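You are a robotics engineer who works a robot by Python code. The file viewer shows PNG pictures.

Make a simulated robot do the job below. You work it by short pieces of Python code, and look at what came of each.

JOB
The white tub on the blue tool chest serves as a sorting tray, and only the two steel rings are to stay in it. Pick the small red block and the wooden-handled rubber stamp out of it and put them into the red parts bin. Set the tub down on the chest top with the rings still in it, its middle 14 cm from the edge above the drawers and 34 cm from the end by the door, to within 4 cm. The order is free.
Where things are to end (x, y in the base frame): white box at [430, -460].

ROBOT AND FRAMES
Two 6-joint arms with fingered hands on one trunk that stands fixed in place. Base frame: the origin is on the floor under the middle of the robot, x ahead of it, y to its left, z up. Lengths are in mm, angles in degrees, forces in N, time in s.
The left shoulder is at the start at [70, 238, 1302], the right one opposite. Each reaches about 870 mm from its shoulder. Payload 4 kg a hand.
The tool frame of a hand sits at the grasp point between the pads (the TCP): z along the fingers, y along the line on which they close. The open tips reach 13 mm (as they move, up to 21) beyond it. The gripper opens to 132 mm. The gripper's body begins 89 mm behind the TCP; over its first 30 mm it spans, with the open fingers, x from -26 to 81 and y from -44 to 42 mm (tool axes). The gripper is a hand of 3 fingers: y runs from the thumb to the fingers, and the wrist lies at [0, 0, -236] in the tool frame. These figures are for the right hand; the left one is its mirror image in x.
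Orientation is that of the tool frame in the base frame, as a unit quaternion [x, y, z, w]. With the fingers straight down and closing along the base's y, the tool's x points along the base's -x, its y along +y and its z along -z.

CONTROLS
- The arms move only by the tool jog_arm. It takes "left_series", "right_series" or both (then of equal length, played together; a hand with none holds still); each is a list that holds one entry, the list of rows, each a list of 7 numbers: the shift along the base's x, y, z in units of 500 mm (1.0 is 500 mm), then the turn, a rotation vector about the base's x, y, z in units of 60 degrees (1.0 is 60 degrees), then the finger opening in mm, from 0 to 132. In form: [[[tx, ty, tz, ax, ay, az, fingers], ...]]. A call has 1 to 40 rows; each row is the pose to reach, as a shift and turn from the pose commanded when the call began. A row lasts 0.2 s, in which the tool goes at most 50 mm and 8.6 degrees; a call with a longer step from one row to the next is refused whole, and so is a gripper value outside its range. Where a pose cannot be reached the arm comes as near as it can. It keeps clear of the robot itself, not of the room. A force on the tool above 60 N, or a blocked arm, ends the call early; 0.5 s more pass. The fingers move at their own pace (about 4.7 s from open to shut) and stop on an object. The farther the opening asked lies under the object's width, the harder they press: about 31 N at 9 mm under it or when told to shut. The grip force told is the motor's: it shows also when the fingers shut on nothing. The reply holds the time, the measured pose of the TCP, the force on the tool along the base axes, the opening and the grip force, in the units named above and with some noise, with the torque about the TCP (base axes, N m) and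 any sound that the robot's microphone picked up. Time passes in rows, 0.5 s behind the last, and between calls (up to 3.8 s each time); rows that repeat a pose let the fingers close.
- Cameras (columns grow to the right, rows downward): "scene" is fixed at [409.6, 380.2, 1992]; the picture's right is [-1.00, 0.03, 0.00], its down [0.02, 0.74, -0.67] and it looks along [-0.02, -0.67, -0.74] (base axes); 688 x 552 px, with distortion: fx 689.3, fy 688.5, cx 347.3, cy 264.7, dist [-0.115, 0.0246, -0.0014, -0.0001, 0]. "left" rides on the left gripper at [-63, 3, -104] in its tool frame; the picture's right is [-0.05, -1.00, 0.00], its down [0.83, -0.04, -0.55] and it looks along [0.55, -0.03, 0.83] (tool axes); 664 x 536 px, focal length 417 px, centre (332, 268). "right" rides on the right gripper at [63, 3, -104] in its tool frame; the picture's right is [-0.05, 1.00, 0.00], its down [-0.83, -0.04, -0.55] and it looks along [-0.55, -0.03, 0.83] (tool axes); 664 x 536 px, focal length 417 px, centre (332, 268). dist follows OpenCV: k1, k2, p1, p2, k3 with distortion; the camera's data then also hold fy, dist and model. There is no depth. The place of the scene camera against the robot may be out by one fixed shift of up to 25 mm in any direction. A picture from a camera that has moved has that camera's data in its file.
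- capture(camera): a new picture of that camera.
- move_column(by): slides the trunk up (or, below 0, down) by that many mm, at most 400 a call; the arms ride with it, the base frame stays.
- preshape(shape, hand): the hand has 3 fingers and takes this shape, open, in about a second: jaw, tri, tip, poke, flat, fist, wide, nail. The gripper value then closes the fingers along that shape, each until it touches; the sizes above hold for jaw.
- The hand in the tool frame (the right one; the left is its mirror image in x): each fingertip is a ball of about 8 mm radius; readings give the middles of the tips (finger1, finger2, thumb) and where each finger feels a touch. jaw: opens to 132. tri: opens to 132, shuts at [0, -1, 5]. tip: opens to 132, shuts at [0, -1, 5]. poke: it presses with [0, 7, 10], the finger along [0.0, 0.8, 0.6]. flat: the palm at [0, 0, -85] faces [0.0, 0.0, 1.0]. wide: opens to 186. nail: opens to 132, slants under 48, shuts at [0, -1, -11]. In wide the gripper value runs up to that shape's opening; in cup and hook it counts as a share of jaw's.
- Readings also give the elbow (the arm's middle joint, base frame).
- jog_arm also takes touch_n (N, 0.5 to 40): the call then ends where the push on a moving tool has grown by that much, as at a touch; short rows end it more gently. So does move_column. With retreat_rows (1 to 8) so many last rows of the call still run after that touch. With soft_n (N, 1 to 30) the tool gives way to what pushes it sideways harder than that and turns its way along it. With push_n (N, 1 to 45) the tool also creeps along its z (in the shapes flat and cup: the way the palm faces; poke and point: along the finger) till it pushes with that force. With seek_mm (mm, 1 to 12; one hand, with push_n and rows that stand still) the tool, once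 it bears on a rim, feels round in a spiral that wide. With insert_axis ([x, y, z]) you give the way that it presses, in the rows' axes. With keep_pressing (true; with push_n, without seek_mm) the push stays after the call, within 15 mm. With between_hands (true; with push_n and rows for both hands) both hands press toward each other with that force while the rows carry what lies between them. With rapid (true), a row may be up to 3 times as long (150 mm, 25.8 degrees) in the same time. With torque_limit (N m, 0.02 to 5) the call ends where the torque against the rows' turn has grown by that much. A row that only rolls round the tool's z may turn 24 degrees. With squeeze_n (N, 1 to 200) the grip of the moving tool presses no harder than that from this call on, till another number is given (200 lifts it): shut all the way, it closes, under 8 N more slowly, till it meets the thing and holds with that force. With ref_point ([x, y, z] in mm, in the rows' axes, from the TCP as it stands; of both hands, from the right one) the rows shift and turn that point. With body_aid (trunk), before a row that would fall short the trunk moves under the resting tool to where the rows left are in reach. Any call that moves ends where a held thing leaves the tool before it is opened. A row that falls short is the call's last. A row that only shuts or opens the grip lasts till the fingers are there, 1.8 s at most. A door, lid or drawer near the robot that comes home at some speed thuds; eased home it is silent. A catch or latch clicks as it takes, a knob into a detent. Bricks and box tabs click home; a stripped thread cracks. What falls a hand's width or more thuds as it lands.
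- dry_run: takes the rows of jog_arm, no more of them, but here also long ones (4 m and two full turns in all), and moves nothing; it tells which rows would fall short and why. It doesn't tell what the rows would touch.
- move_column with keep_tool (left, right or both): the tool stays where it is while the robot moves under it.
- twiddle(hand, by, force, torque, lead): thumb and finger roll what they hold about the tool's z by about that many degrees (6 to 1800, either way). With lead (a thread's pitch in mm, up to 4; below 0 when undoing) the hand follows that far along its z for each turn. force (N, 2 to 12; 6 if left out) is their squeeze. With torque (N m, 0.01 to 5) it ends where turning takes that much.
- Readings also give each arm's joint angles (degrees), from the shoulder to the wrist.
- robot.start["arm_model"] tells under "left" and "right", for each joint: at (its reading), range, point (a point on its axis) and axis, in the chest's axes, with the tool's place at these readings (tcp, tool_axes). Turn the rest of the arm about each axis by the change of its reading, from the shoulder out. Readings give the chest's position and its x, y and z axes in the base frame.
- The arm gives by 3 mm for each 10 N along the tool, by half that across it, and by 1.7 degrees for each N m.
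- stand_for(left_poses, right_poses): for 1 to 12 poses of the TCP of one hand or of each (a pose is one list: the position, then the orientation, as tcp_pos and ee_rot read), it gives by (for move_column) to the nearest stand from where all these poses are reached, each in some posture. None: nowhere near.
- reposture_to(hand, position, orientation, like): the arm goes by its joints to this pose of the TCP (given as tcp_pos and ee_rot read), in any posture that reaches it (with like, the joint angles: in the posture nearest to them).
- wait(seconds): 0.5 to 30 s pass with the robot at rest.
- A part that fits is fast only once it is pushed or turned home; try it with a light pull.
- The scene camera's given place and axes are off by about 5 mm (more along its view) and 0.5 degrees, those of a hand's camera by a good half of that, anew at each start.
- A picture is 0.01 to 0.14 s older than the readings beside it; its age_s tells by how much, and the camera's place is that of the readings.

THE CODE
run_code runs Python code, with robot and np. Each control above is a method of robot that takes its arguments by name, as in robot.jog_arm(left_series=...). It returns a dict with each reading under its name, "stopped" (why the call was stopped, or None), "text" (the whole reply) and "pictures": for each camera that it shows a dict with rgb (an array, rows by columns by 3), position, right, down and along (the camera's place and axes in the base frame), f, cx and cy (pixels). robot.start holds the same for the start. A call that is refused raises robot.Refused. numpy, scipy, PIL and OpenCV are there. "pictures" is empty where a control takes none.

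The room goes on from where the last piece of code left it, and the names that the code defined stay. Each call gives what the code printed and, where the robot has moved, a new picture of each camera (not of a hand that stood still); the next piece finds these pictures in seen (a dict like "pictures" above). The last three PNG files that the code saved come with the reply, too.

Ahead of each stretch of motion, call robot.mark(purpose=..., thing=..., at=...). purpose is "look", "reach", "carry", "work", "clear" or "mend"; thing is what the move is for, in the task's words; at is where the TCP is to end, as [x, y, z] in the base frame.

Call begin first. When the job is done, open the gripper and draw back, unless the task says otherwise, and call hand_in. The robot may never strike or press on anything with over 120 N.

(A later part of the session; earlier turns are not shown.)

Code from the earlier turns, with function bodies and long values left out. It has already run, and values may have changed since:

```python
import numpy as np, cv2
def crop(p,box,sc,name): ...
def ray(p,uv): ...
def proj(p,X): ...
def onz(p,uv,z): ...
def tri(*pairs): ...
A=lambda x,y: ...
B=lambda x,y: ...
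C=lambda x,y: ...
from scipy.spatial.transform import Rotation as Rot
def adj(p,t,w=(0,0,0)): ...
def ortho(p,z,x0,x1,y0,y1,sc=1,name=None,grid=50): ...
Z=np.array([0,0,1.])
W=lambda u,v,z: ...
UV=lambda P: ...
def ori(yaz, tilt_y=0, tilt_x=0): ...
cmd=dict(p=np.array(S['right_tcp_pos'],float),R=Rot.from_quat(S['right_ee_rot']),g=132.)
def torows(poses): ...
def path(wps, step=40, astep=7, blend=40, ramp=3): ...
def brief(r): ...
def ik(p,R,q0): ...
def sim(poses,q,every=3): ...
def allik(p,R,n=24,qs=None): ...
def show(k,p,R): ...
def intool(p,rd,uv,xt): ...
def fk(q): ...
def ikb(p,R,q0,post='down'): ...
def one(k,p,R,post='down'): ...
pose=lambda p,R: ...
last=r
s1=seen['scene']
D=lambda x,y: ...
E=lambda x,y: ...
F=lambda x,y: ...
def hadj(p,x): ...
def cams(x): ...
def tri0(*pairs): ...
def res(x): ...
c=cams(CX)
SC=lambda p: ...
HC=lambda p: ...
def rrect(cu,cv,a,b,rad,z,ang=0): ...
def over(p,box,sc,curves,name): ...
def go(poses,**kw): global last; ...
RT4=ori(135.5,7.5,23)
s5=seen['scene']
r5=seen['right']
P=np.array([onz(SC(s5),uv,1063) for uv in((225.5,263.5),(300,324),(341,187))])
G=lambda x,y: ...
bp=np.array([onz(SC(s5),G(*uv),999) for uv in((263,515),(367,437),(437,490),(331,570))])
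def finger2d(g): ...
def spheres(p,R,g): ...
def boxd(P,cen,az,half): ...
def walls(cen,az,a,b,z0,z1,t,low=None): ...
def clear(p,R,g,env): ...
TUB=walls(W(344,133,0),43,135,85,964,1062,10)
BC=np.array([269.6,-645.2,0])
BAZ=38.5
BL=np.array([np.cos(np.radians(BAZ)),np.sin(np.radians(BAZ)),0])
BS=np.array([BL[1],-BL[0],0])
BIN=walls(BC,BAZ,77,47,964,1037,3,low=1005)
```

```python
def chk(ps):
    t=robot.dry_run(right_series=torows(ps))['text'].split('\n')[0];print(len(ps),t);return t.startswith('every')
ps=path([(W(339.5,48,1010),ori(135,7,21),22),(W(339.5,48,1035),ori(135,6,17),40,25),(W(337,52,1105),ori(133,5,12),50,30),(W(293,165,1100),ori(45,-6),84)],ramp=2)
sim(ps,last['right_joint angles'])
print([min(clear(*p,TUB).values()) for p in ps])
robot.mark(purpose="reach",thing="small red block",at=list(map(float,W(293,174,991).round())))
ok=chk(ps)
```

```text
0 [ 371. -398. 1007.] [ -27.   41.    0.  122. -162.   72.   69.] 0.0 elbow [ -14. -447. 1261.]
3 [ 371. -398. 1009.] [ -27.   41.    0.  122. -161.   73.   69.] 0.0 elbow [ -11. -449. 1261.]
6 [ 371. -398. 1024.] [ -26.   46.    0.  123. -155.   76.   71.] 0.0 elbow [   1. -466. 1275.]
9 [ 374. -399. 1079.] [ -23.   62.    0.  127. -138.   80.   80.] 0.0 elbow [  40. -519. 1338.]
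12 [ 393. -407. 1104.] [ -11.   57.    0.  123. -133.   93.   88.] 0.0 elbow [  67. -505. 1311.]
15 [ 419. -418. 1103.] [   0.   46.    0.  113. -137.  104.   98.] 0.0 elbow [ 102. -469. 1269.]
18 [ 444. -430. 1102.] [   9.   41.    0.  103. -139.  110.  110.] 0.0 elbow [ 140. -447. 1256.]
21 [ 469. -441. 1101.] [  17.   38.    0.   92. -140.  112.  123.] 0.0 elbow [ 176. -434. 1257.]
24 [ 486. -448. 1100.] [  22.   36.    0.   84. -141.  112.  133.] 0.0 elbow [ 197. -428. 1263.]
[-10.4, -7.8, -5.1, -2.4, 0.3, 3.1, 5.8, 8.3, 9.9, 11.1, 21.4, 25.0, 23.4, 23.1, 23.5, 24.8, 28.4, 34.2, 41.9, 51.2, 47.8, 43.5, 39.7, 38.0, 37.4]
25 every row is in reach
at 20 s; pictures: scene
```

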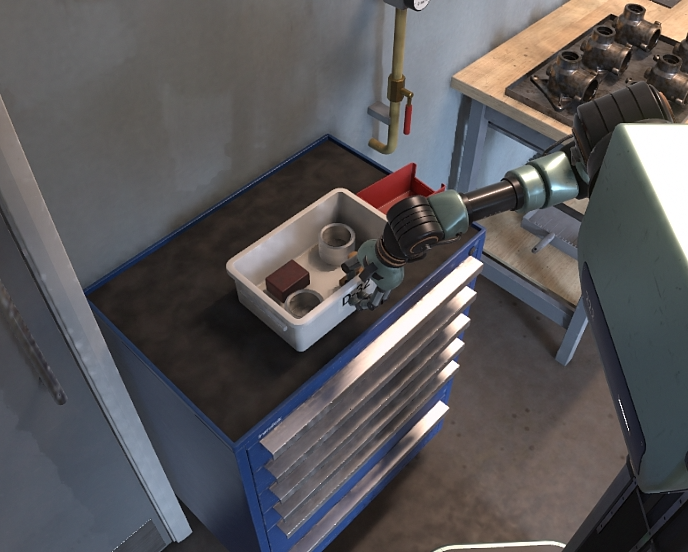

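```python
robot.mark(purpose="clear",thing="white tub",at=list(map(float,W(339.5,48,1018).round())))
r=go(path([(W(339.5,48,1009),ori(135,7,21.5),20),(W(339.5,48,1018),ori(135,6,19),34)],ramp=1))
if not r['stopped'] and r['right_grip_width']>30:
    robot.mark(purpose="reach",thing="small red block",at=list(map(float,W(293,174,991).round())))
    ps=path([(W(338,50,1105),ori(133,5,12),50,30),(W(293,165,1100),ori(45,-6),84)],ramp=2)
    if chk(ps):r=go(ps)
```

```text
time: 23.4
right_tcp_pos: [370.0, -397.5, 1017.9]
right_ee_rot: [-0.368, 0.913, -0.135, 0.11]
right_ft_force: [0.5, 0.5, 0.5]
right_wrist_torque: [0.01, 0.02, 0.02]
right_grip_width: 33.7
right_finger_force: 0.1
right_shape: jaw
right_fingertips: [[12.0, 25.1, 4.7], [-11.9, 24.7, 5.2], [-0.2, -26.1, 3.5]]
right_joint angles: [-25.3, 43.2, 0.0, 122.5, -157.5, 77.0, 69.6]
right_elbow: [-4.9, -457.2, 1264.0]
right joints allow a turn about the tool's z of: [100.0, -240.0]
chest position: [0.6, -0.1, 1490.3]
uv [ 339.6   47.  1017.9] cmd [ 339.5   48.  1018. ] stopped None
18 every row is in reach
time: 27.3
right_tcp_pos: [486.1, -447.2, 1100.3]
right_ee_rot: [0.384, 0.922, 0.022, -0.049]
right_ft_force: [-0.5, -0.1, 0.0]
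right_wrist_torque: [0.02, 0.01, -0.02]
right_grip_width: 83.0
right_finger_force: 0.1
right_shape: jaw
right_fingertips: [[12.1, 48.9, 4.8], [-11.6, 49.9, 4.1], [-0.5, -50.4, 3.9]]
right_joint angles: [22.1, 36.8, 0.0, 84.5, -139.8, 112.1, 133.2]
right_elbow: [192.2, -431.1, 1266.5]
right joints allow a turn about the tool's z of: [40.0, -300.0]
chest position: [3.9, -0.8, 1489.6]
uv [ 292.1  164.1 1100.3] cmd [ 293.  165. 1100.] stopped None
at 27 s; pictures: scene, right
```

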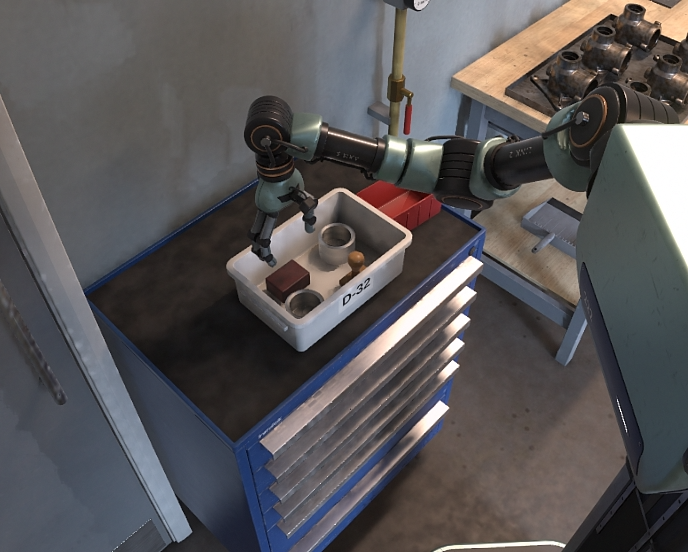

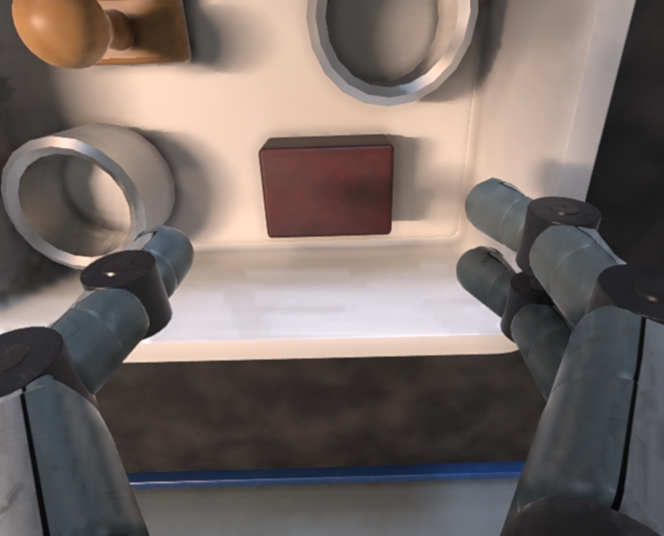

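```python
s6=seen['scene'];r6=seen['right'];h=HC(r6)
hc=[(391.5,233.5),(268,237),(259.5,150),(393.5,145)];sc_=[G(*uv) for uv in((263,515),(367,437),(437,490),(331,570))]
for a,b in zip(hc,sc_):X,e=tri((h,a),(SC(s6),b));print(UV(X),e,UV(onz(h,a,999)))
print('bottom edge',[[UV(onz(h,uv,z)) for uv in((270,138),(385,134))] for z in(965,969)])
print('back rim inner',[UV(onz(h,uv,1062)) for uv in((140,343),(500,334))])
print('knob',[ (UV(X),e) for X,e in [tri((h,(62,20)),(SC(s6),(356,259.5)))]])
print('ring2 edge',UV(onz(h,(390,105),1013)),'ring1',UV(onz(h,(73,203),1013)))
crop(r6,(0,0,520,380),2,'a.png');crop(s6,(215,170,425,360),5,'b.png')
```

```text
[260.8 202.1 997.4] [1.5, 1.5] [260.4 203.  999. ]
[329.3 203.6 994.7] [0.3, 0.3] [328.3 202.  999. ]
[328.3 155.1 995.6] [0.7, 0.7] [327.2 154.9 999. ]
[260.7 155.1 996.4] [0.9, 0.9] [260.5 155.4 999. ]
bottom edge [[array([326.3, 155.3, 965. ]), array([260.7, 156. , 965. ])], [array([325.7, 154.6, 969. ]), array([261.2, 155.3, 969. ])]]
back rim inner [array([ 379.3,  223.5, 1062. ]), array([ 220.5,  225.9, 1062. ])]
knob [(array([ 395.1,   97.3, 1021. ]), [0.9, 0.9])]
ring2 edge [ 264.5  135.1 1013. ] ring1 [ 419.7  173.7 1013. ]
at 27 s; pictures: a.png, b.png
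```

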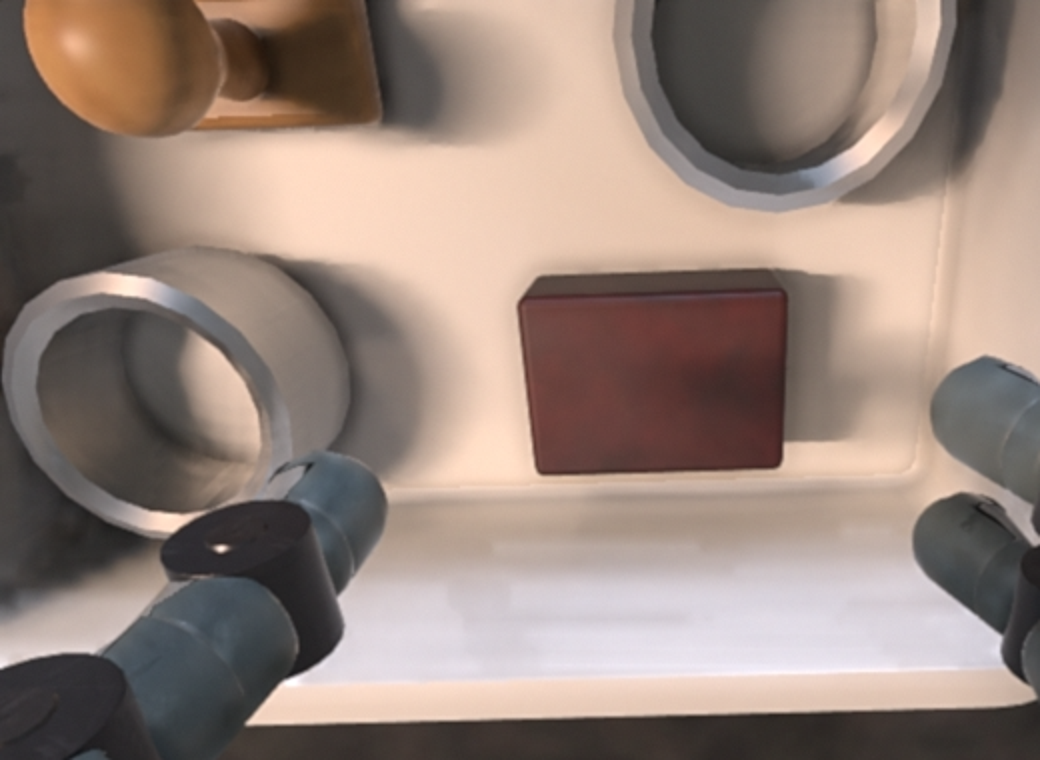

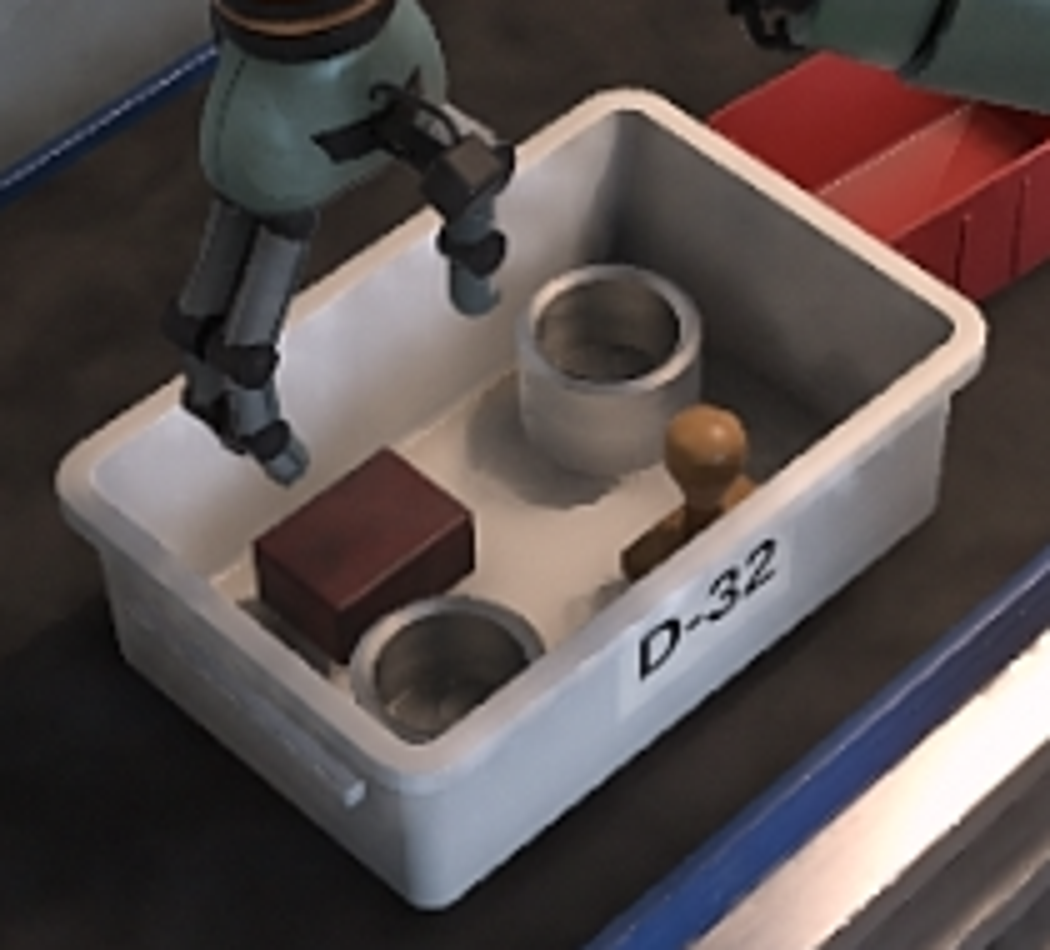

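```python
RB=ori(44.6,-12)
TUB=walls(W(344,136,0),43.7,135,87,964,1062,10)
ps=path([(W(294.8,178,1055),ori(44.6,-9),84,30),(W(294.8,179,988.5),RB,84,22)],ramp=2)
print([min(clear(*p,TUB).values()) for p in ps])
if chk(ps):
    r=go(ps)
    if not r['stopped'] and np.linalg.norm(r['right_ft_force'])<4:
        r=go([(cmd['p'],RB,55)])
```

```text
[33.5, 26.0, 22.3, 17.1, 11.7, 7.8, 6.3]
7 every row is in reach
time: 29.1
right_tcp_pos: [493.7, -459.5, 988.2]
right_ee_rot: [0.384, 0.917, 0.041, -0.096]
right_ft_force: [-0.1, -0.1, 0.2]
right_wrist_torque: [0.0, 0.01, 0.02]
right_grip_width: 83.0
right_finger_force: 0.0
right_shape: jaw
right_fingertips: [[12.1, 48.9, 4.8], [-11.6, 49.9, 4.1], [-0.5, -50.4, 3.9]]
right_joint angles: [27.9, 29.7, 0.0, 56.7, -148.0, 98.6, 120.0]
right_elbow: [228.8, -392.8, 1260.2]
right joints allow a turn about the tool's z of: [50.0, -290.0]
chest position: [3.7, -1.0, 1489.6]
uv [295.4 178.2 988.2] cmd [294.8 179.  988.5] stopped None
time: 30.4
right_tcp_pos: [494.1, -458.0, 989.3]
right_ee_rot: [0.384, 0.917, 0.042, -0.096]
right_ft_force: [0.7, 1.5, 0.1]
right_mean force: [1.03, 0.67, -0.18]
right_wrist_torque: [0.06, -0.06, -0.04]
right_grip_width: 63.0
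right_finger_force: 29.1
right_shape: jaw
right_fingertips: [[11.7, 39.9, 5.0], [-11.4, 39.4, 4.8], [-0.6, -39.6, 3.8]]
right_touch: [[12.3, 35.4, 5.4], [-10.3, 35.6, 4.6], [-0.2, -34.7, 3.9]]
right_joint angles: [27.8, 29.6, 0.0, 56.8, -148.0, 98.5, 120.1]
right_elbow: [228.8, -392.8, 1260.2]
right joints allow a turn about the tool's z of: [50.0, -290.0]
chest position: [4.2, -0.6, 1489.6]
uv [294.  177.4 989.3] cmd [294.8 179.  988.5] stopped None
at 30 s; pictures: scene, right
```

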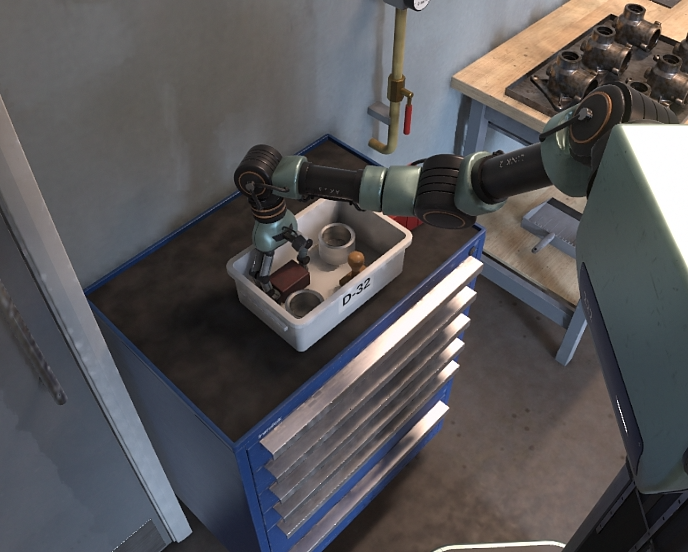

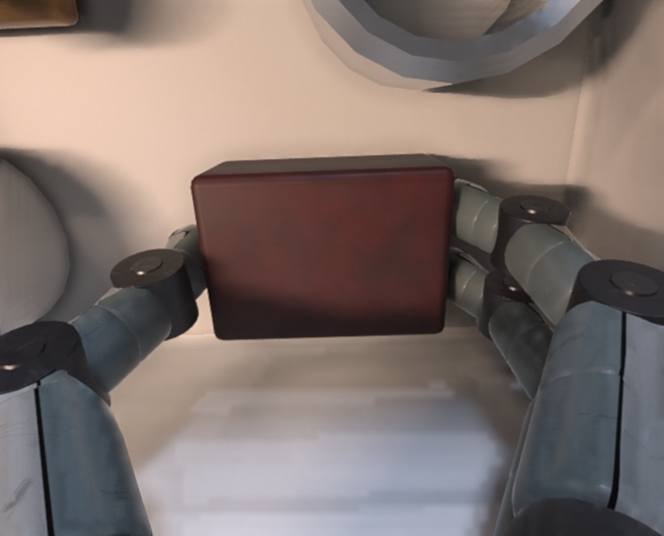

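```python
r7=seen['right'];rd7=last
print([UV(onz(HC(r7),uv,997)) for uv in((443,333),(216,340),(191,179),(454,168))])
print('tri',[UV(tri((HC(r7),a),(HC(r6),b))[0]) for a,b in zip(((443,333),(216,340),(191,179),(454,168)),hc)])
PB=BC-11*BL
ps=path([(W(295,174,1098),ori(44.6,-9),55,25),(W(430,170,1110),ori(42,-16),55,32),(W(535,160,1106),ori(40,-24),55,30),(PB+1078*Z,ori(BAZ,-24),55,22)],ramp=2.5)
ps2=ps+[(PB+z*Z,ori(BAZ,-t),55) for z,t in((1060,22),(1040,19),(1020,16),(1000,13),(990,12))]
sim(ps2,last['right_joint angles'],1);chk(ps2)
print([min(clear(p,R,63,TUB).values()) for p,R,g in ps2]);print([min(clear(p,R,63,BIN).values()) for p,R,g in ps2])
```

```text
[array([262. , 200.9, 997. ]), array([329. , 200.1, 997. ]), array([328.1, 152.8, 997. ]), array([261.6, 153.3, 997. ])]
tri [array([257.8, 210.5, 981.2]), array([330.5, 204.8, 990.6]), array([ 325.9,  152.7, 1004.6]), array([260.3, 155.1, 993.7])]
0 [ 495. -460.  994.] [  28.   30.    0.   57. -148.   99.  120.] 0.0 elbow [ 229. -396. 1259.]
1 [ 494. -459. 1008.] [  27.   31.    0.   60. -147.  101.  122.] 0.0 elbow [ 224. -400. 1259.]
2 [ 493. -458. 1031.] [  26.   32.    0.   66. -146.  104.  124.] 0.0 elbow [ 219. -407. 1260.]
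3 [ 492. -458. 1056.] [  26.   33.    0.   71. -144.  108.  126.] 0.0 elbow [ 215. -414. 1263.]
4 [ 490. -458. 1079.] [  26.   35.    0.   75. -142.  110.  128.] 0.0 elbow [ 211. -422. 1267.]
5 [ 480. -467. 1094.] [  24.   38.    0.   77. -138.  112.  130.] 0.0 elbow [ 202. -435. 1273.]
6 [ 462. -484. 1102.] [  22.   43.    0.   79. -132.  112.  131.] 0.0 elbow [ 186. -455. 1283.]
7 [ 439. -505. 1104.] [  18.   48.    0.   79. -126.  111.  131.] 0.0 elbow [ 167. -476. 1296.]
8 [ 416. -526. 1107.] [  15.   53.    0.   78. -119.  109.  130.] 0.0 elbow [ 148. -495. 1313.]
9 [ 393. -547. 1109.] [  11.   58.    0.   77. -113.  107.  129.] 0.0 elbow [ 132. -510. 1331.]
10 [ 370. -567. 1109.] [   7.   63.    0.   75. -107.  105.  126.] 0.0 elbow [ 118. -522. 1348.]
11 [ 347. -585. 1108.] [   3.   66.    0.   72. -103.  103.  123.] 0.0 elbow [ 109. -531. 1363.]
12 [ 325. -603. 1106.] [  0.  69.   0.  68. -99. 102. 120.] 0.0 elbow [ 102. -536. 1375.]
13 [ 305. -619. 1101.] [ -3.  71.   0.  65. -96. 101. 116.] 0.0 elbow [  96. -540. 1383.]
14 [ 288. -632. 1093.] [ -6.  72.   0.  63. -93.  98. 114.] 0.0 elbow [  90. -543. 1390.]
15 [ 274. -643. 1085.] [ -9.  73.   0.  61. -91.  96. 111.] 0.0 elbow [  85. -544. 1394.]
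16 [ 264. -650. 1080.] [-11.  74.   0.  59. -90.  95. 109.] 0.0 elbow [  83. -545. 1396.]
17 [ 261. -652. 1078.] [-11.  74.   0.  59. -90.  95. 109.] 0.0 elbow [  82. -545. 1396.]
18 [ 261. -652. 1060.] [-13.  73.   0.  59. -91.  91. 109.] 0.0 elbow [  79. -543. 1390.]
19 [ 261. -652. 1040.] [-16.  72.   0.  61. -90.  85. 110.] 0.0 elbow [  72. -543. 1389.]
20 [ 261. -652. 1020.] [-19.  72.   0.  63. -91.  80. 111.] 0.0 elbow [  66. -542. 1385.]
21 [ 261. -652. 1000.] [-21.  70.   0.  64. -93.  75. 112.] 0.0 elbow [  60. -539. 1378.]
22 [ 261. -652.  990.] [-20.  69.   0.  64. -95.  74. 112.] 0.0 elbow [  59. -536. 1371.]
23 every row is in reach
[7.8, 11.9, 18.3, 25.0, 31.6, 38.7, 43.2, 44.9, 46.7, 35.7, 35.3, 40.4, 27.1, 24.6, 32.4, 45.7, 55.1, 58.4, 53.3, 48.3, 43.0, 41.8, 41.7]
[147.8, 149.0, 153.4, 159.7, 164.0, 156.3, 135.9, 109.7, 86.7, 69.0, 59.8, 61.1, 59.0, 47.3, 41.3, 42.5, 42.5, 41.3, 31.8, 23.7, 18.1, 13.3, 10.1]
at 30 s; pictures: scene
```

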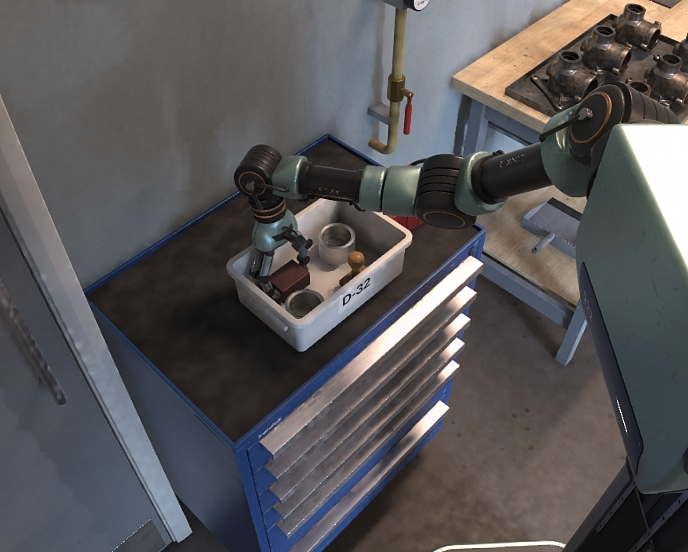

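```python
robot.mark(purpose="carry",thing="small red block",at=list(map(float,(PB+989*Z).round())))
r=go([(p,R,52) for p,R,g in ps])
```

```text
time: 35.1
right_tcp_pos: [260.3, -652.4, 1076.9]
right_ee_rot: [0.422, 0.882, 0.09, -0.189]
right_ft_force: [-0.8, -0.2, -9.4]
right_wrist_torque: [-0.06, -0.04, 0.03]
right_grip_width: 63.0
right_finger_force: 30.3
right_shape: jaw
right_fingertips: [[11.7, 39.9, 5.0], [-11.4, 39.4, 4.8], [0.4, -40.9, 4.1]]
right_touch: [[12.0, 35.2, 5.3], [-11.0, 35.0, 5.8], [-0.2, -34.8, 3.4]]
right_joint angles: [-13.4, 74.8, 0.0, 59.9, -88.2, 93.5, 109.1]
right_elbow: [76.8, -545.4, 1399.3]
right joints allow a turn about the tool's z of: [60.0, -280.0]
chest position: [3.1, -3.7, 1490.9]
uv [ 596.9  150.8 1076.9] cmd [ 596.2  151.1 1078. ] stopped None
at 35 s; pictures: scene, right
```

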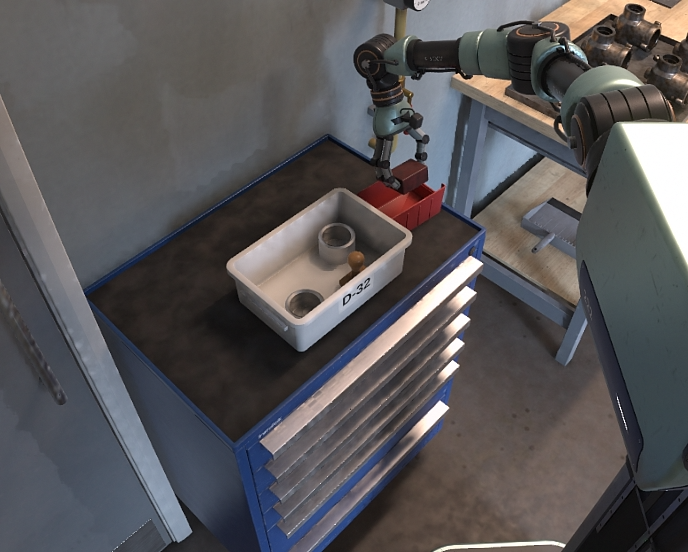

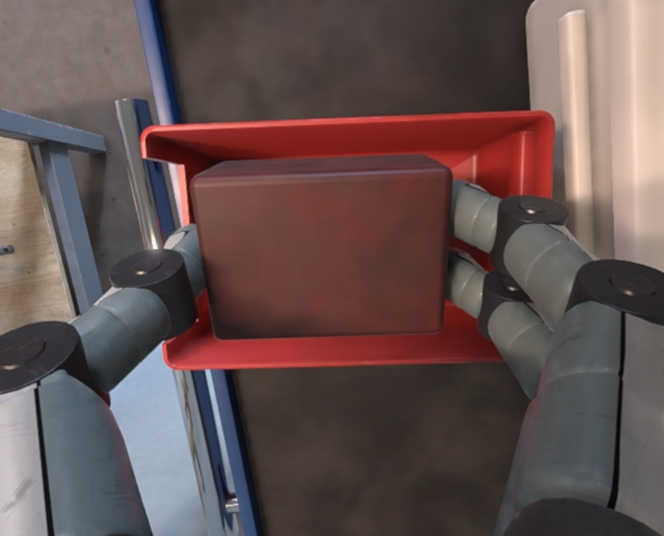

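```python
r8=seen['right'];h=HC(r8)
LB=lambda P:np.array([(P-BC)@BL,(P-BC)@BS,P[2]]).round(1)
for a,b in(((551,114),E(350,565)),((142,128),E(806,288)),((167,367),E(545,98))):X,e=tri((h,a),(SC(s1),b));print(LB(X),e)
print('a with r0',LB(tri((h,(551,114)),(c['r0'],(98,153)))[0]))
for n,uv in dict(f1=(160,126),f2=(530,111),n1=(554,130),n2=(552,190),b1=(185,369),b2=(495,361),far1=(140,150),far2=(163,348)).items():print(n,LB(onz(h,uv,1036)))
crop(r8,(120,90,580,390),2,'a.png')
```

```text
[  73.8  -44.3 1031.4] [0.3, 0.3]
[ -81.4  -45.  1033. ] [0.2, 0.2]
[ -80.9   50.5 1033.9] [0.1, 0.1]
a with r0 [  75.3  -43.6 1031.1]
f1 [ -72.9  -44.9 1036. ]
f2 [  63.7  -45.  1036. ]
n1 [  72.7  -38.  1036. ]
n2 [  73.1  -16.2 1036. ]
b1 [ -72.6   50.8 1036. ]
b2 [  53.7   51.2 1036. ]
far1 [ -81.4  -36.5 1036. ]
far2 [ -80.7   41.5 1036. ]
at 35 s; pictures: a.png
```

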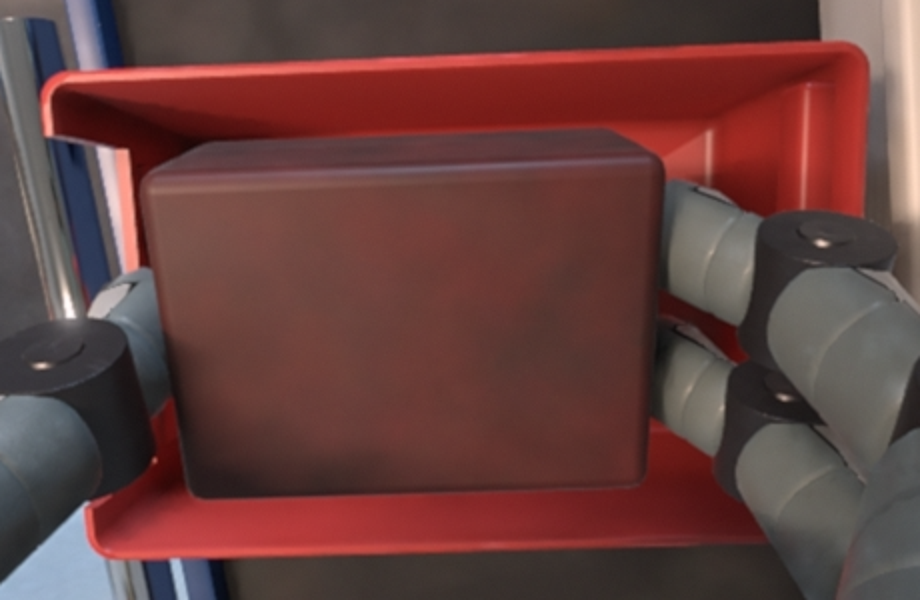

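```python
BC=BC-4*BL+3.3*BS;BIN=walls(BC,BAZ,76.5,46,964,1033,2.5,low=1002)
PB=BC-10*BL-2*BS
ps=path([(PB+1040*Z,ori(BAZ,-19),52,22),(PB+998*Z,ori(BAZ,-12.5),52,18)],ramp=2)
print([min(clear(p,R,63,BIN).values()) for p,R,g in ps],clear(PB+989*Z,ori(BAZ,-12),77,BIN))
if chk(ps):
    r=go(ps)
    if not r['stopped'] and r['right_ft_force'][2]<-6:
        r=go([(PB+z*Z,ori(BAZ,-12),52) for z in(995,992,990,988,986,984,982)],touch_n=7)
```

```text
[42.7, 33.7, 24.5, 22.1, 18.5, 15.3, 14.0] {'near': 20.1, 'far': 6.7, 'front': 23.1, 'back': 14.8}
7 every row is in reach
time: 37.0
right_tcp_pos: [259.1, -653.8, 998.8]
right_ee_rot: [0.433, 0.894, 0.048, -0.101]
right_ft_force: [-0.2, 0.0, -9.3]
right_wrist_torque: [-0.04, 0.01, 0.0]
right_grip_width: 63.0
right_finger_force: 30.7
right_shape: jaw
right_fingertips: [[11.7, 39.9, 5.0], [-11.4, 39.4, 4.8], [0.4, -40.9, 4.1]]
right_touch: [[11.4, 34.2, 4.3], [-10.7, 34.6, 4.7], [0.3, -35.3, 4.3]]
right_joint angles: [-23.2, 71.5, 0.0, 65.3, -91.1, 72.9, 112.6]
right_elbow: [57.3, -540.7, 1384.8]
right joints allow a turn about the tool's z of: [60.0, -280.0]
chest position: [3.0, -3.6, 1490.9]
uv [598.8 151.  998.8] cmd [599.3 152.  998. ] stopped None
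time: 38.8
right_tcp_pos: [260.1, -653.9, 988.5]
right_ee_rot: [0.433, 0.895, 0.047, -0.095]
right_ft_force: [-0.5, 0.1, -6.8]
right_wrist_torque: [0.06, -0.05, -0.01]
right_grip_width: 63.0
right_finger_force: 30.6
right_shape: jaw
right_fingertips: [[11.7, 39.9, 5.0], [-11.4, 39.4, 4.8], [0.4, -40.9, 4.1]]
right_touch: [[11.9, 35.4, 5.5], [-10.9, 34.7, 5.1], [0.5, -34.9, 3.4]]
right_joint angles: [-21.2, 69.4, 0.0, 64.2, -93.8, 73.1, 112.2]
right_elbow: [54.6, -538.5, 1374.8]
right joints allow a turn about the tool's z of: [60.0, -280.0]
chest position: [2.7, -3.3, 1490.9]
stopped in row 7 (right hand): the force on the tool changed by as much as was asked; the commanded pose now lies on the row's line, as far along as the tool got
uv [598.1 151.7 988.5] cmd [598.1 151.7 988.5] stopped stopped in row 7 (right hand): the force on the tool changed by as much as was asked; the commanded pose now lies on the row's line, as far along as the tool got
at 39 s; pictures: scene, right
```

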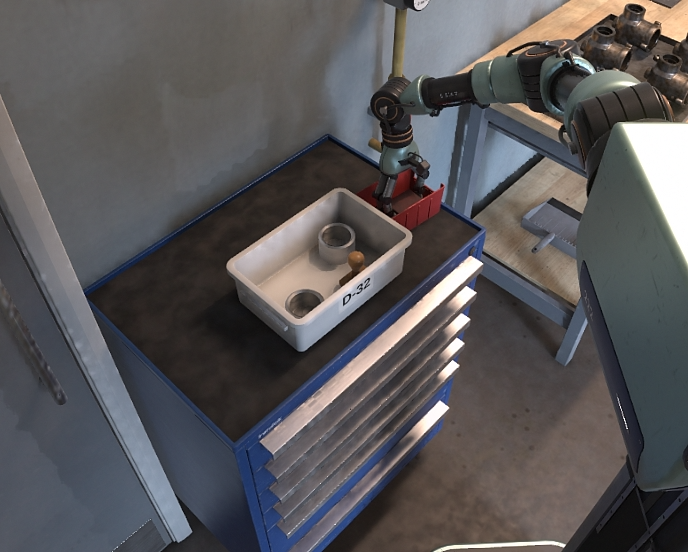

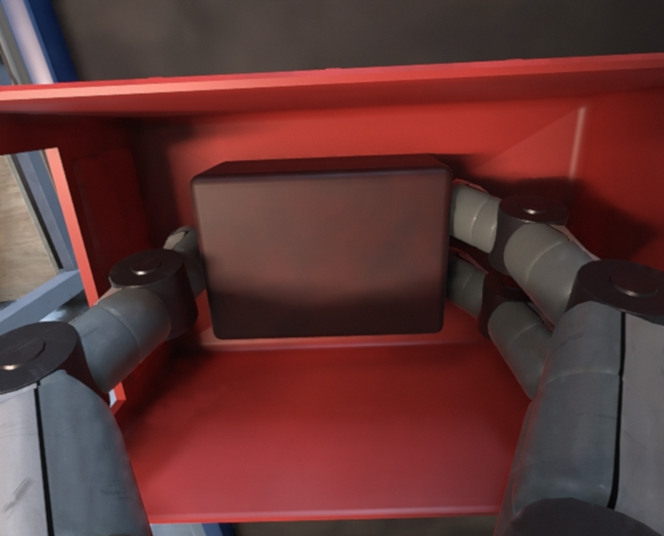

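```python
RS=ori(44.5,-20);RSB=ori(BAZ+90,-20);PS=BC+49*BL
print(clear(W(395,98,1031),RS,50,TUB));one('grasp',W(395,98,1031),RS);one('hi',W(395,105,1145),RS)
print(clear(PS+1031*Z,RSB,42,TUB),clear(PS+1031*Z,RSB,42,BIN))
for z,ty,tx in((1031,20,0),(1070,20,0),(1100,20,0),(1100,22,5),(1100,22,-5),(1145,26,10),(1145,26,-10)):one('bin %d %d %d'%(z,ty,tx),PS+z*Z,ori(BAZ+90,-ty,tx))
p0=cmd['p'].copy();keep=dict(cmd)
cmd['g']=77
ps=path([(PB+1035*Z,ori(BAZ,-18),77,22),(PB+1080*Z+8*BL,ori(BAZ,-24),75,28),(W(525,135,1106),ori(41,-22),62,32),(W(395,103,1100),RS,52,35)],ramp=2.5)
sim(ps,last['right_joint angles'],2);chk(ps)
print([min(clear(*p,TUB).values()) for p in ps]);print([min(clear(*p,BIN).values()) for p in ps]);cmd.update(keep)
```

```text
{'near': 123.4, 'far': 23.7, 'front': 28.4, 'back': 73.6}
grasp [   3.   49.    0.   83. -118.  104.  132.] 0.0 ok [ 112. -479. 1281.]
hi [   4.   63.    0.   93. -101.  109.  142.] 0.0 ok [ 112. -523. 1348.]
{'near': 236.2, 'far': 10.7, 'front': 59.3, 'back': 31.6} {'near': 3.8, 'far': 108.1, 'front': 1.7, 'back': 3.6}
bin 1031 20 0 [ -12.   63.    0.   86. -129.   91.   49.] 0.0 ok [  69. -523. 1342.]
bin 1070 20 0 [ -18.   74.    0.   91. -119.   88.   54.] 0.0 ok [  72. -545. 1396.]
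bin 1100 20 0 [ -29.   90.    0.   93. -103.   78.   59.] 3.2 NO [  97. -558. 1475.]
bin 1100 22 5 [ -30.   90.    0.   97. -110.   77.   65.] 7.4 NO [  96. -558. 1475.]
bin 1100 22 -5 [ -11.   72.    0.   88. -118.   99.   51.] 0.0 ok [  82. -543. 1388.]
bin 1145 26 10 [ -25.   90.    0.  102. -116.   86.   68.] 23.5 NO [  98. -558. 1477.]
bin 1145 26 -10 [  -0.   69.    0.   85. -121.  114.   47.] 0.0 ok [ 100. -537. 1375.]
0 [ 260. -654.  993.] [-19.  69.   0.  63. -95.  75. 111.] 0.0 elbow [  60. -536. 1370.]
2 [ 260. -654. 1025.] [-18.  72.   0.  62. -91.  81. 110.] 0.0 elbow [  68. -542. 1385.]
4 [ 267. -646. 1070.] [-14.  74.   0.  62. -89.  91. 111.] 0.0 elbow [  79. -546. 1399.]
6 [ 291. -607. 1098.] [-20.  81.   0.  73. -80.  88. 119.] 0.0 elbow [  82. -554. 1434.]
8 [ 323. -553. 1104.] [-13.  76.   0.  83. -89.  92. 129.] 0.0 elbow [  83. -549. 1408.]
10 [ 356. -498. 1101.] [  -1.   63.    0.   88. -103.  103.  136.] 0.0 elbow [  99. -523. 1344.]
12 [ 370. -476. 1100.] [   3.   57.    0.   90. -108.  107.  138.] 0.0 elbow [ 111. -508. 1320.]
13 every row is in reach
[42.5, 42.9, 44.9, 47.4, 45.2, 35.1, 23.2, 24.4, 38.3, 28.2, 34.1, 46.1, 48.2]
[8.7, 11.1, 19.8, 26.5, 34.2, 40.1, 48.0, 59.5, 58.9, 60.5, 74.1, 86.6, 91.6]
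at 39 s; pictures: scene
```

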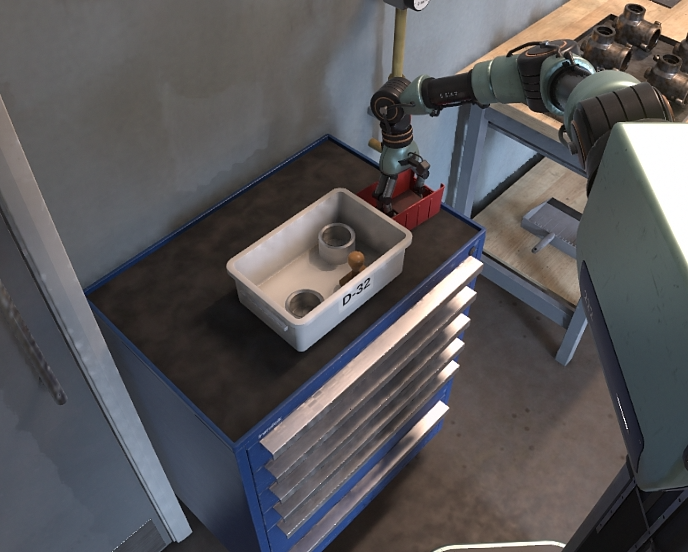

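```python
robot.mark(purpose="clear",thing="small red block",at=list(map(float,cmd['p'].round())))
r=go([(cmd['p']-.7*Z,cmd['R'],78)])
if not r['stopped'] and r['right_grip_width']>74:
    cmd.update(p=np.array(r['right_tcp_pos'],float),R=Rot.from_quat(r['right_ee_rot']))
    robot.mark(purpose="reach",thing="wooden-handled rubber stamp",at=list(map(float,W(395,98,1031).round())))
    ps=path([(PB+1035*Z,ori(BAZ,-18),78,22),(PB+1080*Z+8*BL,ori(BAZ,-24),75,28),(W(525,148,1108),ori(41,-24),62,32),(W(395,103,1100),RS,52,35)],ramp=2.5)
    if chk(ps):r=go(ps)
```

```text
time: 40.8
right_tcp_pos: [259.1, -655.1, 988.1]
right_ee_rot: [0.432, 0.896, 0.044, -0.095]
right_ft_force: [-0.3, -0.9, 0.4]
right_wrist_torque: [0.01, 0.01, 0.03]
right_grip_width: 77.1
right_finger_force: 0.1
right_shape: jaw
right_fingertips: [[11.7, 46.8, 5.2], [-12.5, 46.9, 5.4], [-0.5, -48.3, 3.6]]
right_joint angles: [-20.5, 68.8, 0.0, 63.6, -94.6, 73.5, 111.9]
right_elbow: [59.1, -537.8, 1368.5]
right joints allow a turn about the tool's z of: [60.0, -280.0]
chest position: [1.5, -0.1, 1489.8]
uv [599.7 151.9 988.1] cmd [598.1 151.7 987.8] stopped None
13 every row is in reach
time: 43.8
right_tcp_pos: [370.9, -475.3, 1099.7]
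right_ee_rot: [0.383, 0.907, 0.069, -0.161]
right_ft_force: [-0.1, -0.1, 0.2]
right_wrist_torque: [0.0, -0.03, 0.03]
right_grip_width: 51.9
right_finger_force: 0.1
right_shape: jaw
right_fingertips: [[11.8, 33.2, 5.3], [-12.0, 33.4, 5.3], [0.3, -34.9, 4.5]]
right_joint angles: [2.9, 57.9, 0.0, 90.1, -107.0, 106.6, 138.5]
right_elbow: [108.9, -512.2, 1323.3]
right joints allow a turn about the tool's z of: [30.0, -310.0]
chest position: [0.9, -0.6, 1490.3]
uv [ 393.7  102.9 1099.7] cmd [ 395.  103. 1100.] stopped None
at 44 s; pictures: scene, right
```

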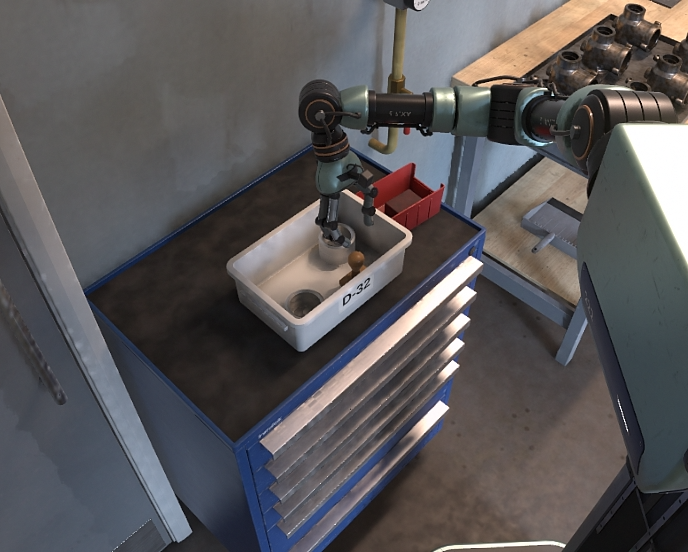

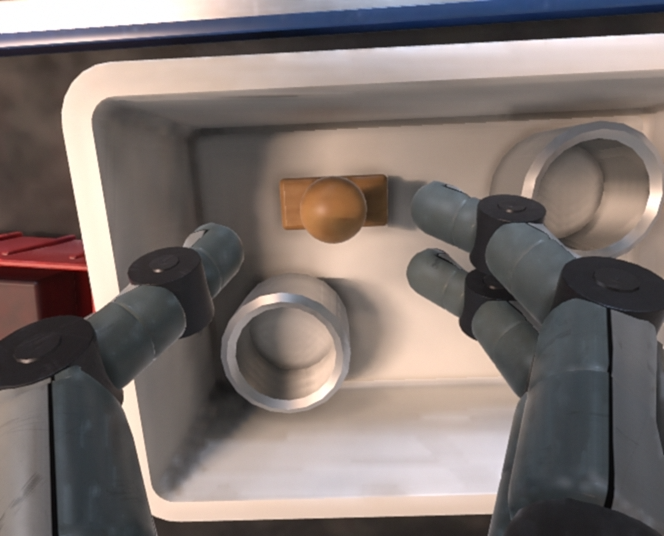

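```python
r9=seen['right'];s9=seen['scene'];h=HC(r9)
X,e=tri((h,(333,209.5)),(HC(r6),(62,20)),(SC(s9),(356,259)));print(UV(X),e)
X2,e=tri((h,(333,209.5)),(SC(s9),(356,259)));print(UV(X2),e)
print('dia',67/417.3*((X-h['position'])@h['along']))
print([UV(onz(h,uv,982)) for uv in((279.5,179),(388,174.5),(387,225),(282,229))])
print('inner rim',[UV(onz(h,uv,1061)) for uv in((110,97),(660,70),(94,125),(150,480),(170,501),(490,494))])
crop(r9,(260,150,410,260),6,'a.png');crop(s9,(320,150,460,300),6,'b.png')
```

```text
[ 394.2   97.6 1023. ] [0.9, 1.0, 1.5]
[ 394.4   97.4 1024. ] [1.1, 1.1]
dia 31.411645883423763
[array([423.2,  83.9, 982. ]), array([362.7,  84.7, 982. ]), array([363.9, 112.9, 982. ]), array([424.1, 112. , 982. ])]
inner rim [array([ 470.9,   50.5, 1061. ]), array([ 276.8,   52.4, 1061. ]), array([ 478.4,   59.6, 1061. ]), array([ 481.7,  210.9, 1061. ]), array([ 474.3,  222.4, 1061. ]), array([ 329.8,  225.2, 1061. ])]
at 44 s; pictures: a.png, b.png
```

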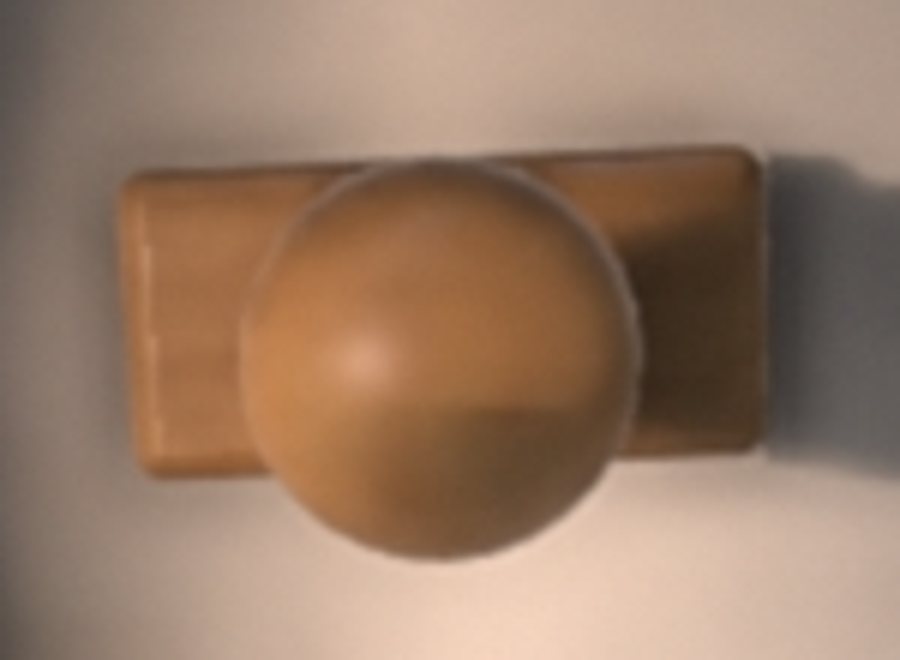

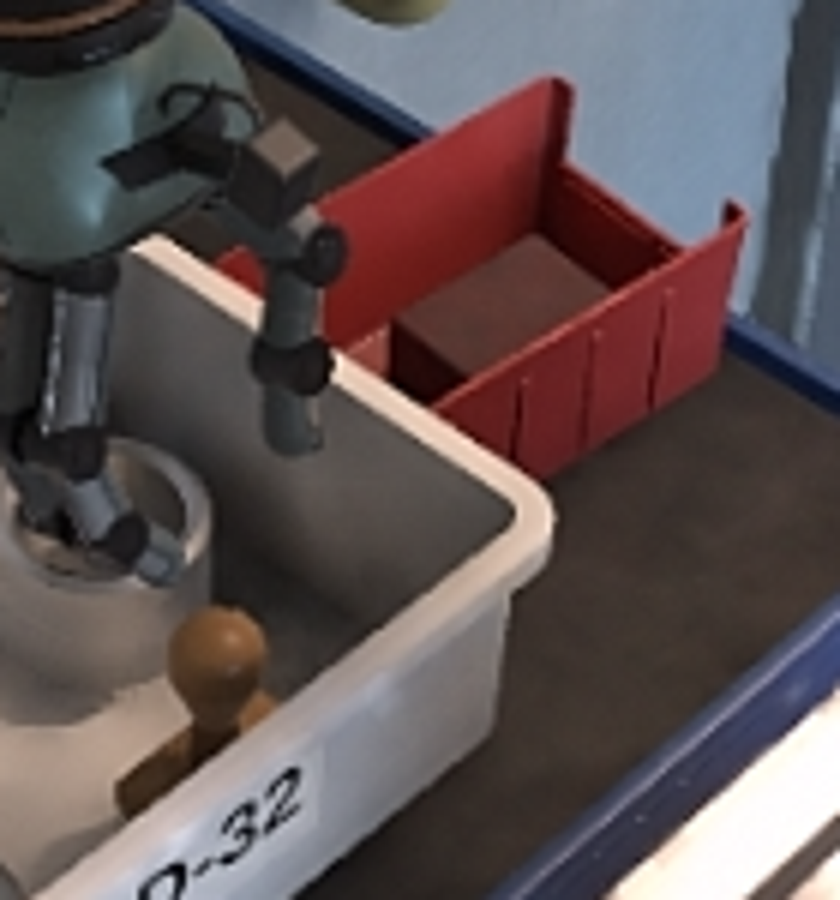

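```python
RS=ori(44,-19)
ps=path([(W(395.3,99.5,1028),RS,46,22)],ramp=2)
if chk(ps):
    r=go(ps)
    if not r['stopped'] and np.linalg.norm(r['right_ft_force'])<3 and np.linalg.norm(UV(np.array(r['right_tcp_pos']))-[395,99.3,1028])<2.5:
        r=go([(cmd['p'],RS,16)],squeeze_n=14)
```

```text
6 every row is in reach
time: 45.5
right_tcp_pos: [367.7, -473.6, 1026.9]
right_ee_rot: [0.384, 0.909, 0.065, -0.151]
right_ft_force: [-0.1, -0.3, 0.1]
right_wrist_torque: [0.03, 0.0, -0.02]
right_grip_width: 45.8
right_finger_force: 0.1
right_shape: jaw
right_fingertips: [[11.7, 29.8, 5.3], [-11.4, 31.1, 5.3], [-0.1, -31.8, 4.0]]
right_joint angles: [2.0, 49.3, 0.0, 84.0, -118.0, 102.1, 132.5]
right_elbow: [105.6, -479.4, 1286.1]
right joints allow a turn about the tool's z of: [40.0, -300.0]
chest position: [0.8, -0.5, 1490.3]
uv [ 394.8   99.5 1026.9] cmd [ 395.3   99.5 1028. ] stopped None
time: 46.6
right_tcp_pos: [367.8, -473.6, 1027.0]
right_ee_rot: [0.384, 0.909, 0.065, -0.151]
right_ft_force: [0.8, -0.1, 0.7]
right_mean force: [0.4, 0.22, -0.1]
right_wrist_torque: [0.0, -0.02, -0.04]
right_grip_width: 24.6
right_finger_force: 9.8
right_shape: jaw
right_fingertips: [[12.0, 20.7, 5.4], [-12.3, 18.6, 5.1], [-0.5, -20.2, 3.5]]
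right_touch: [[9.1, 16.1, 5.5], [-6.7, 13.9, 3.9], [0.7, -14.1, 3.9]]
right_joint angles: [2.0, 49.3, 0.0, 84.1, -117.9, 102.1, 132.5]
right_elbow: [105.6, -479.4, 1286.1]
right joints allow a turn about the tool's z of: [40.0, -300.0]
chest position: [0.9, -0.5, 1490.3]
uv [ 394.7   99.5 1027. ] cmd [ 395.3   99.5 1028. ] stopped None
at 47 s; pictures: scene, right
```

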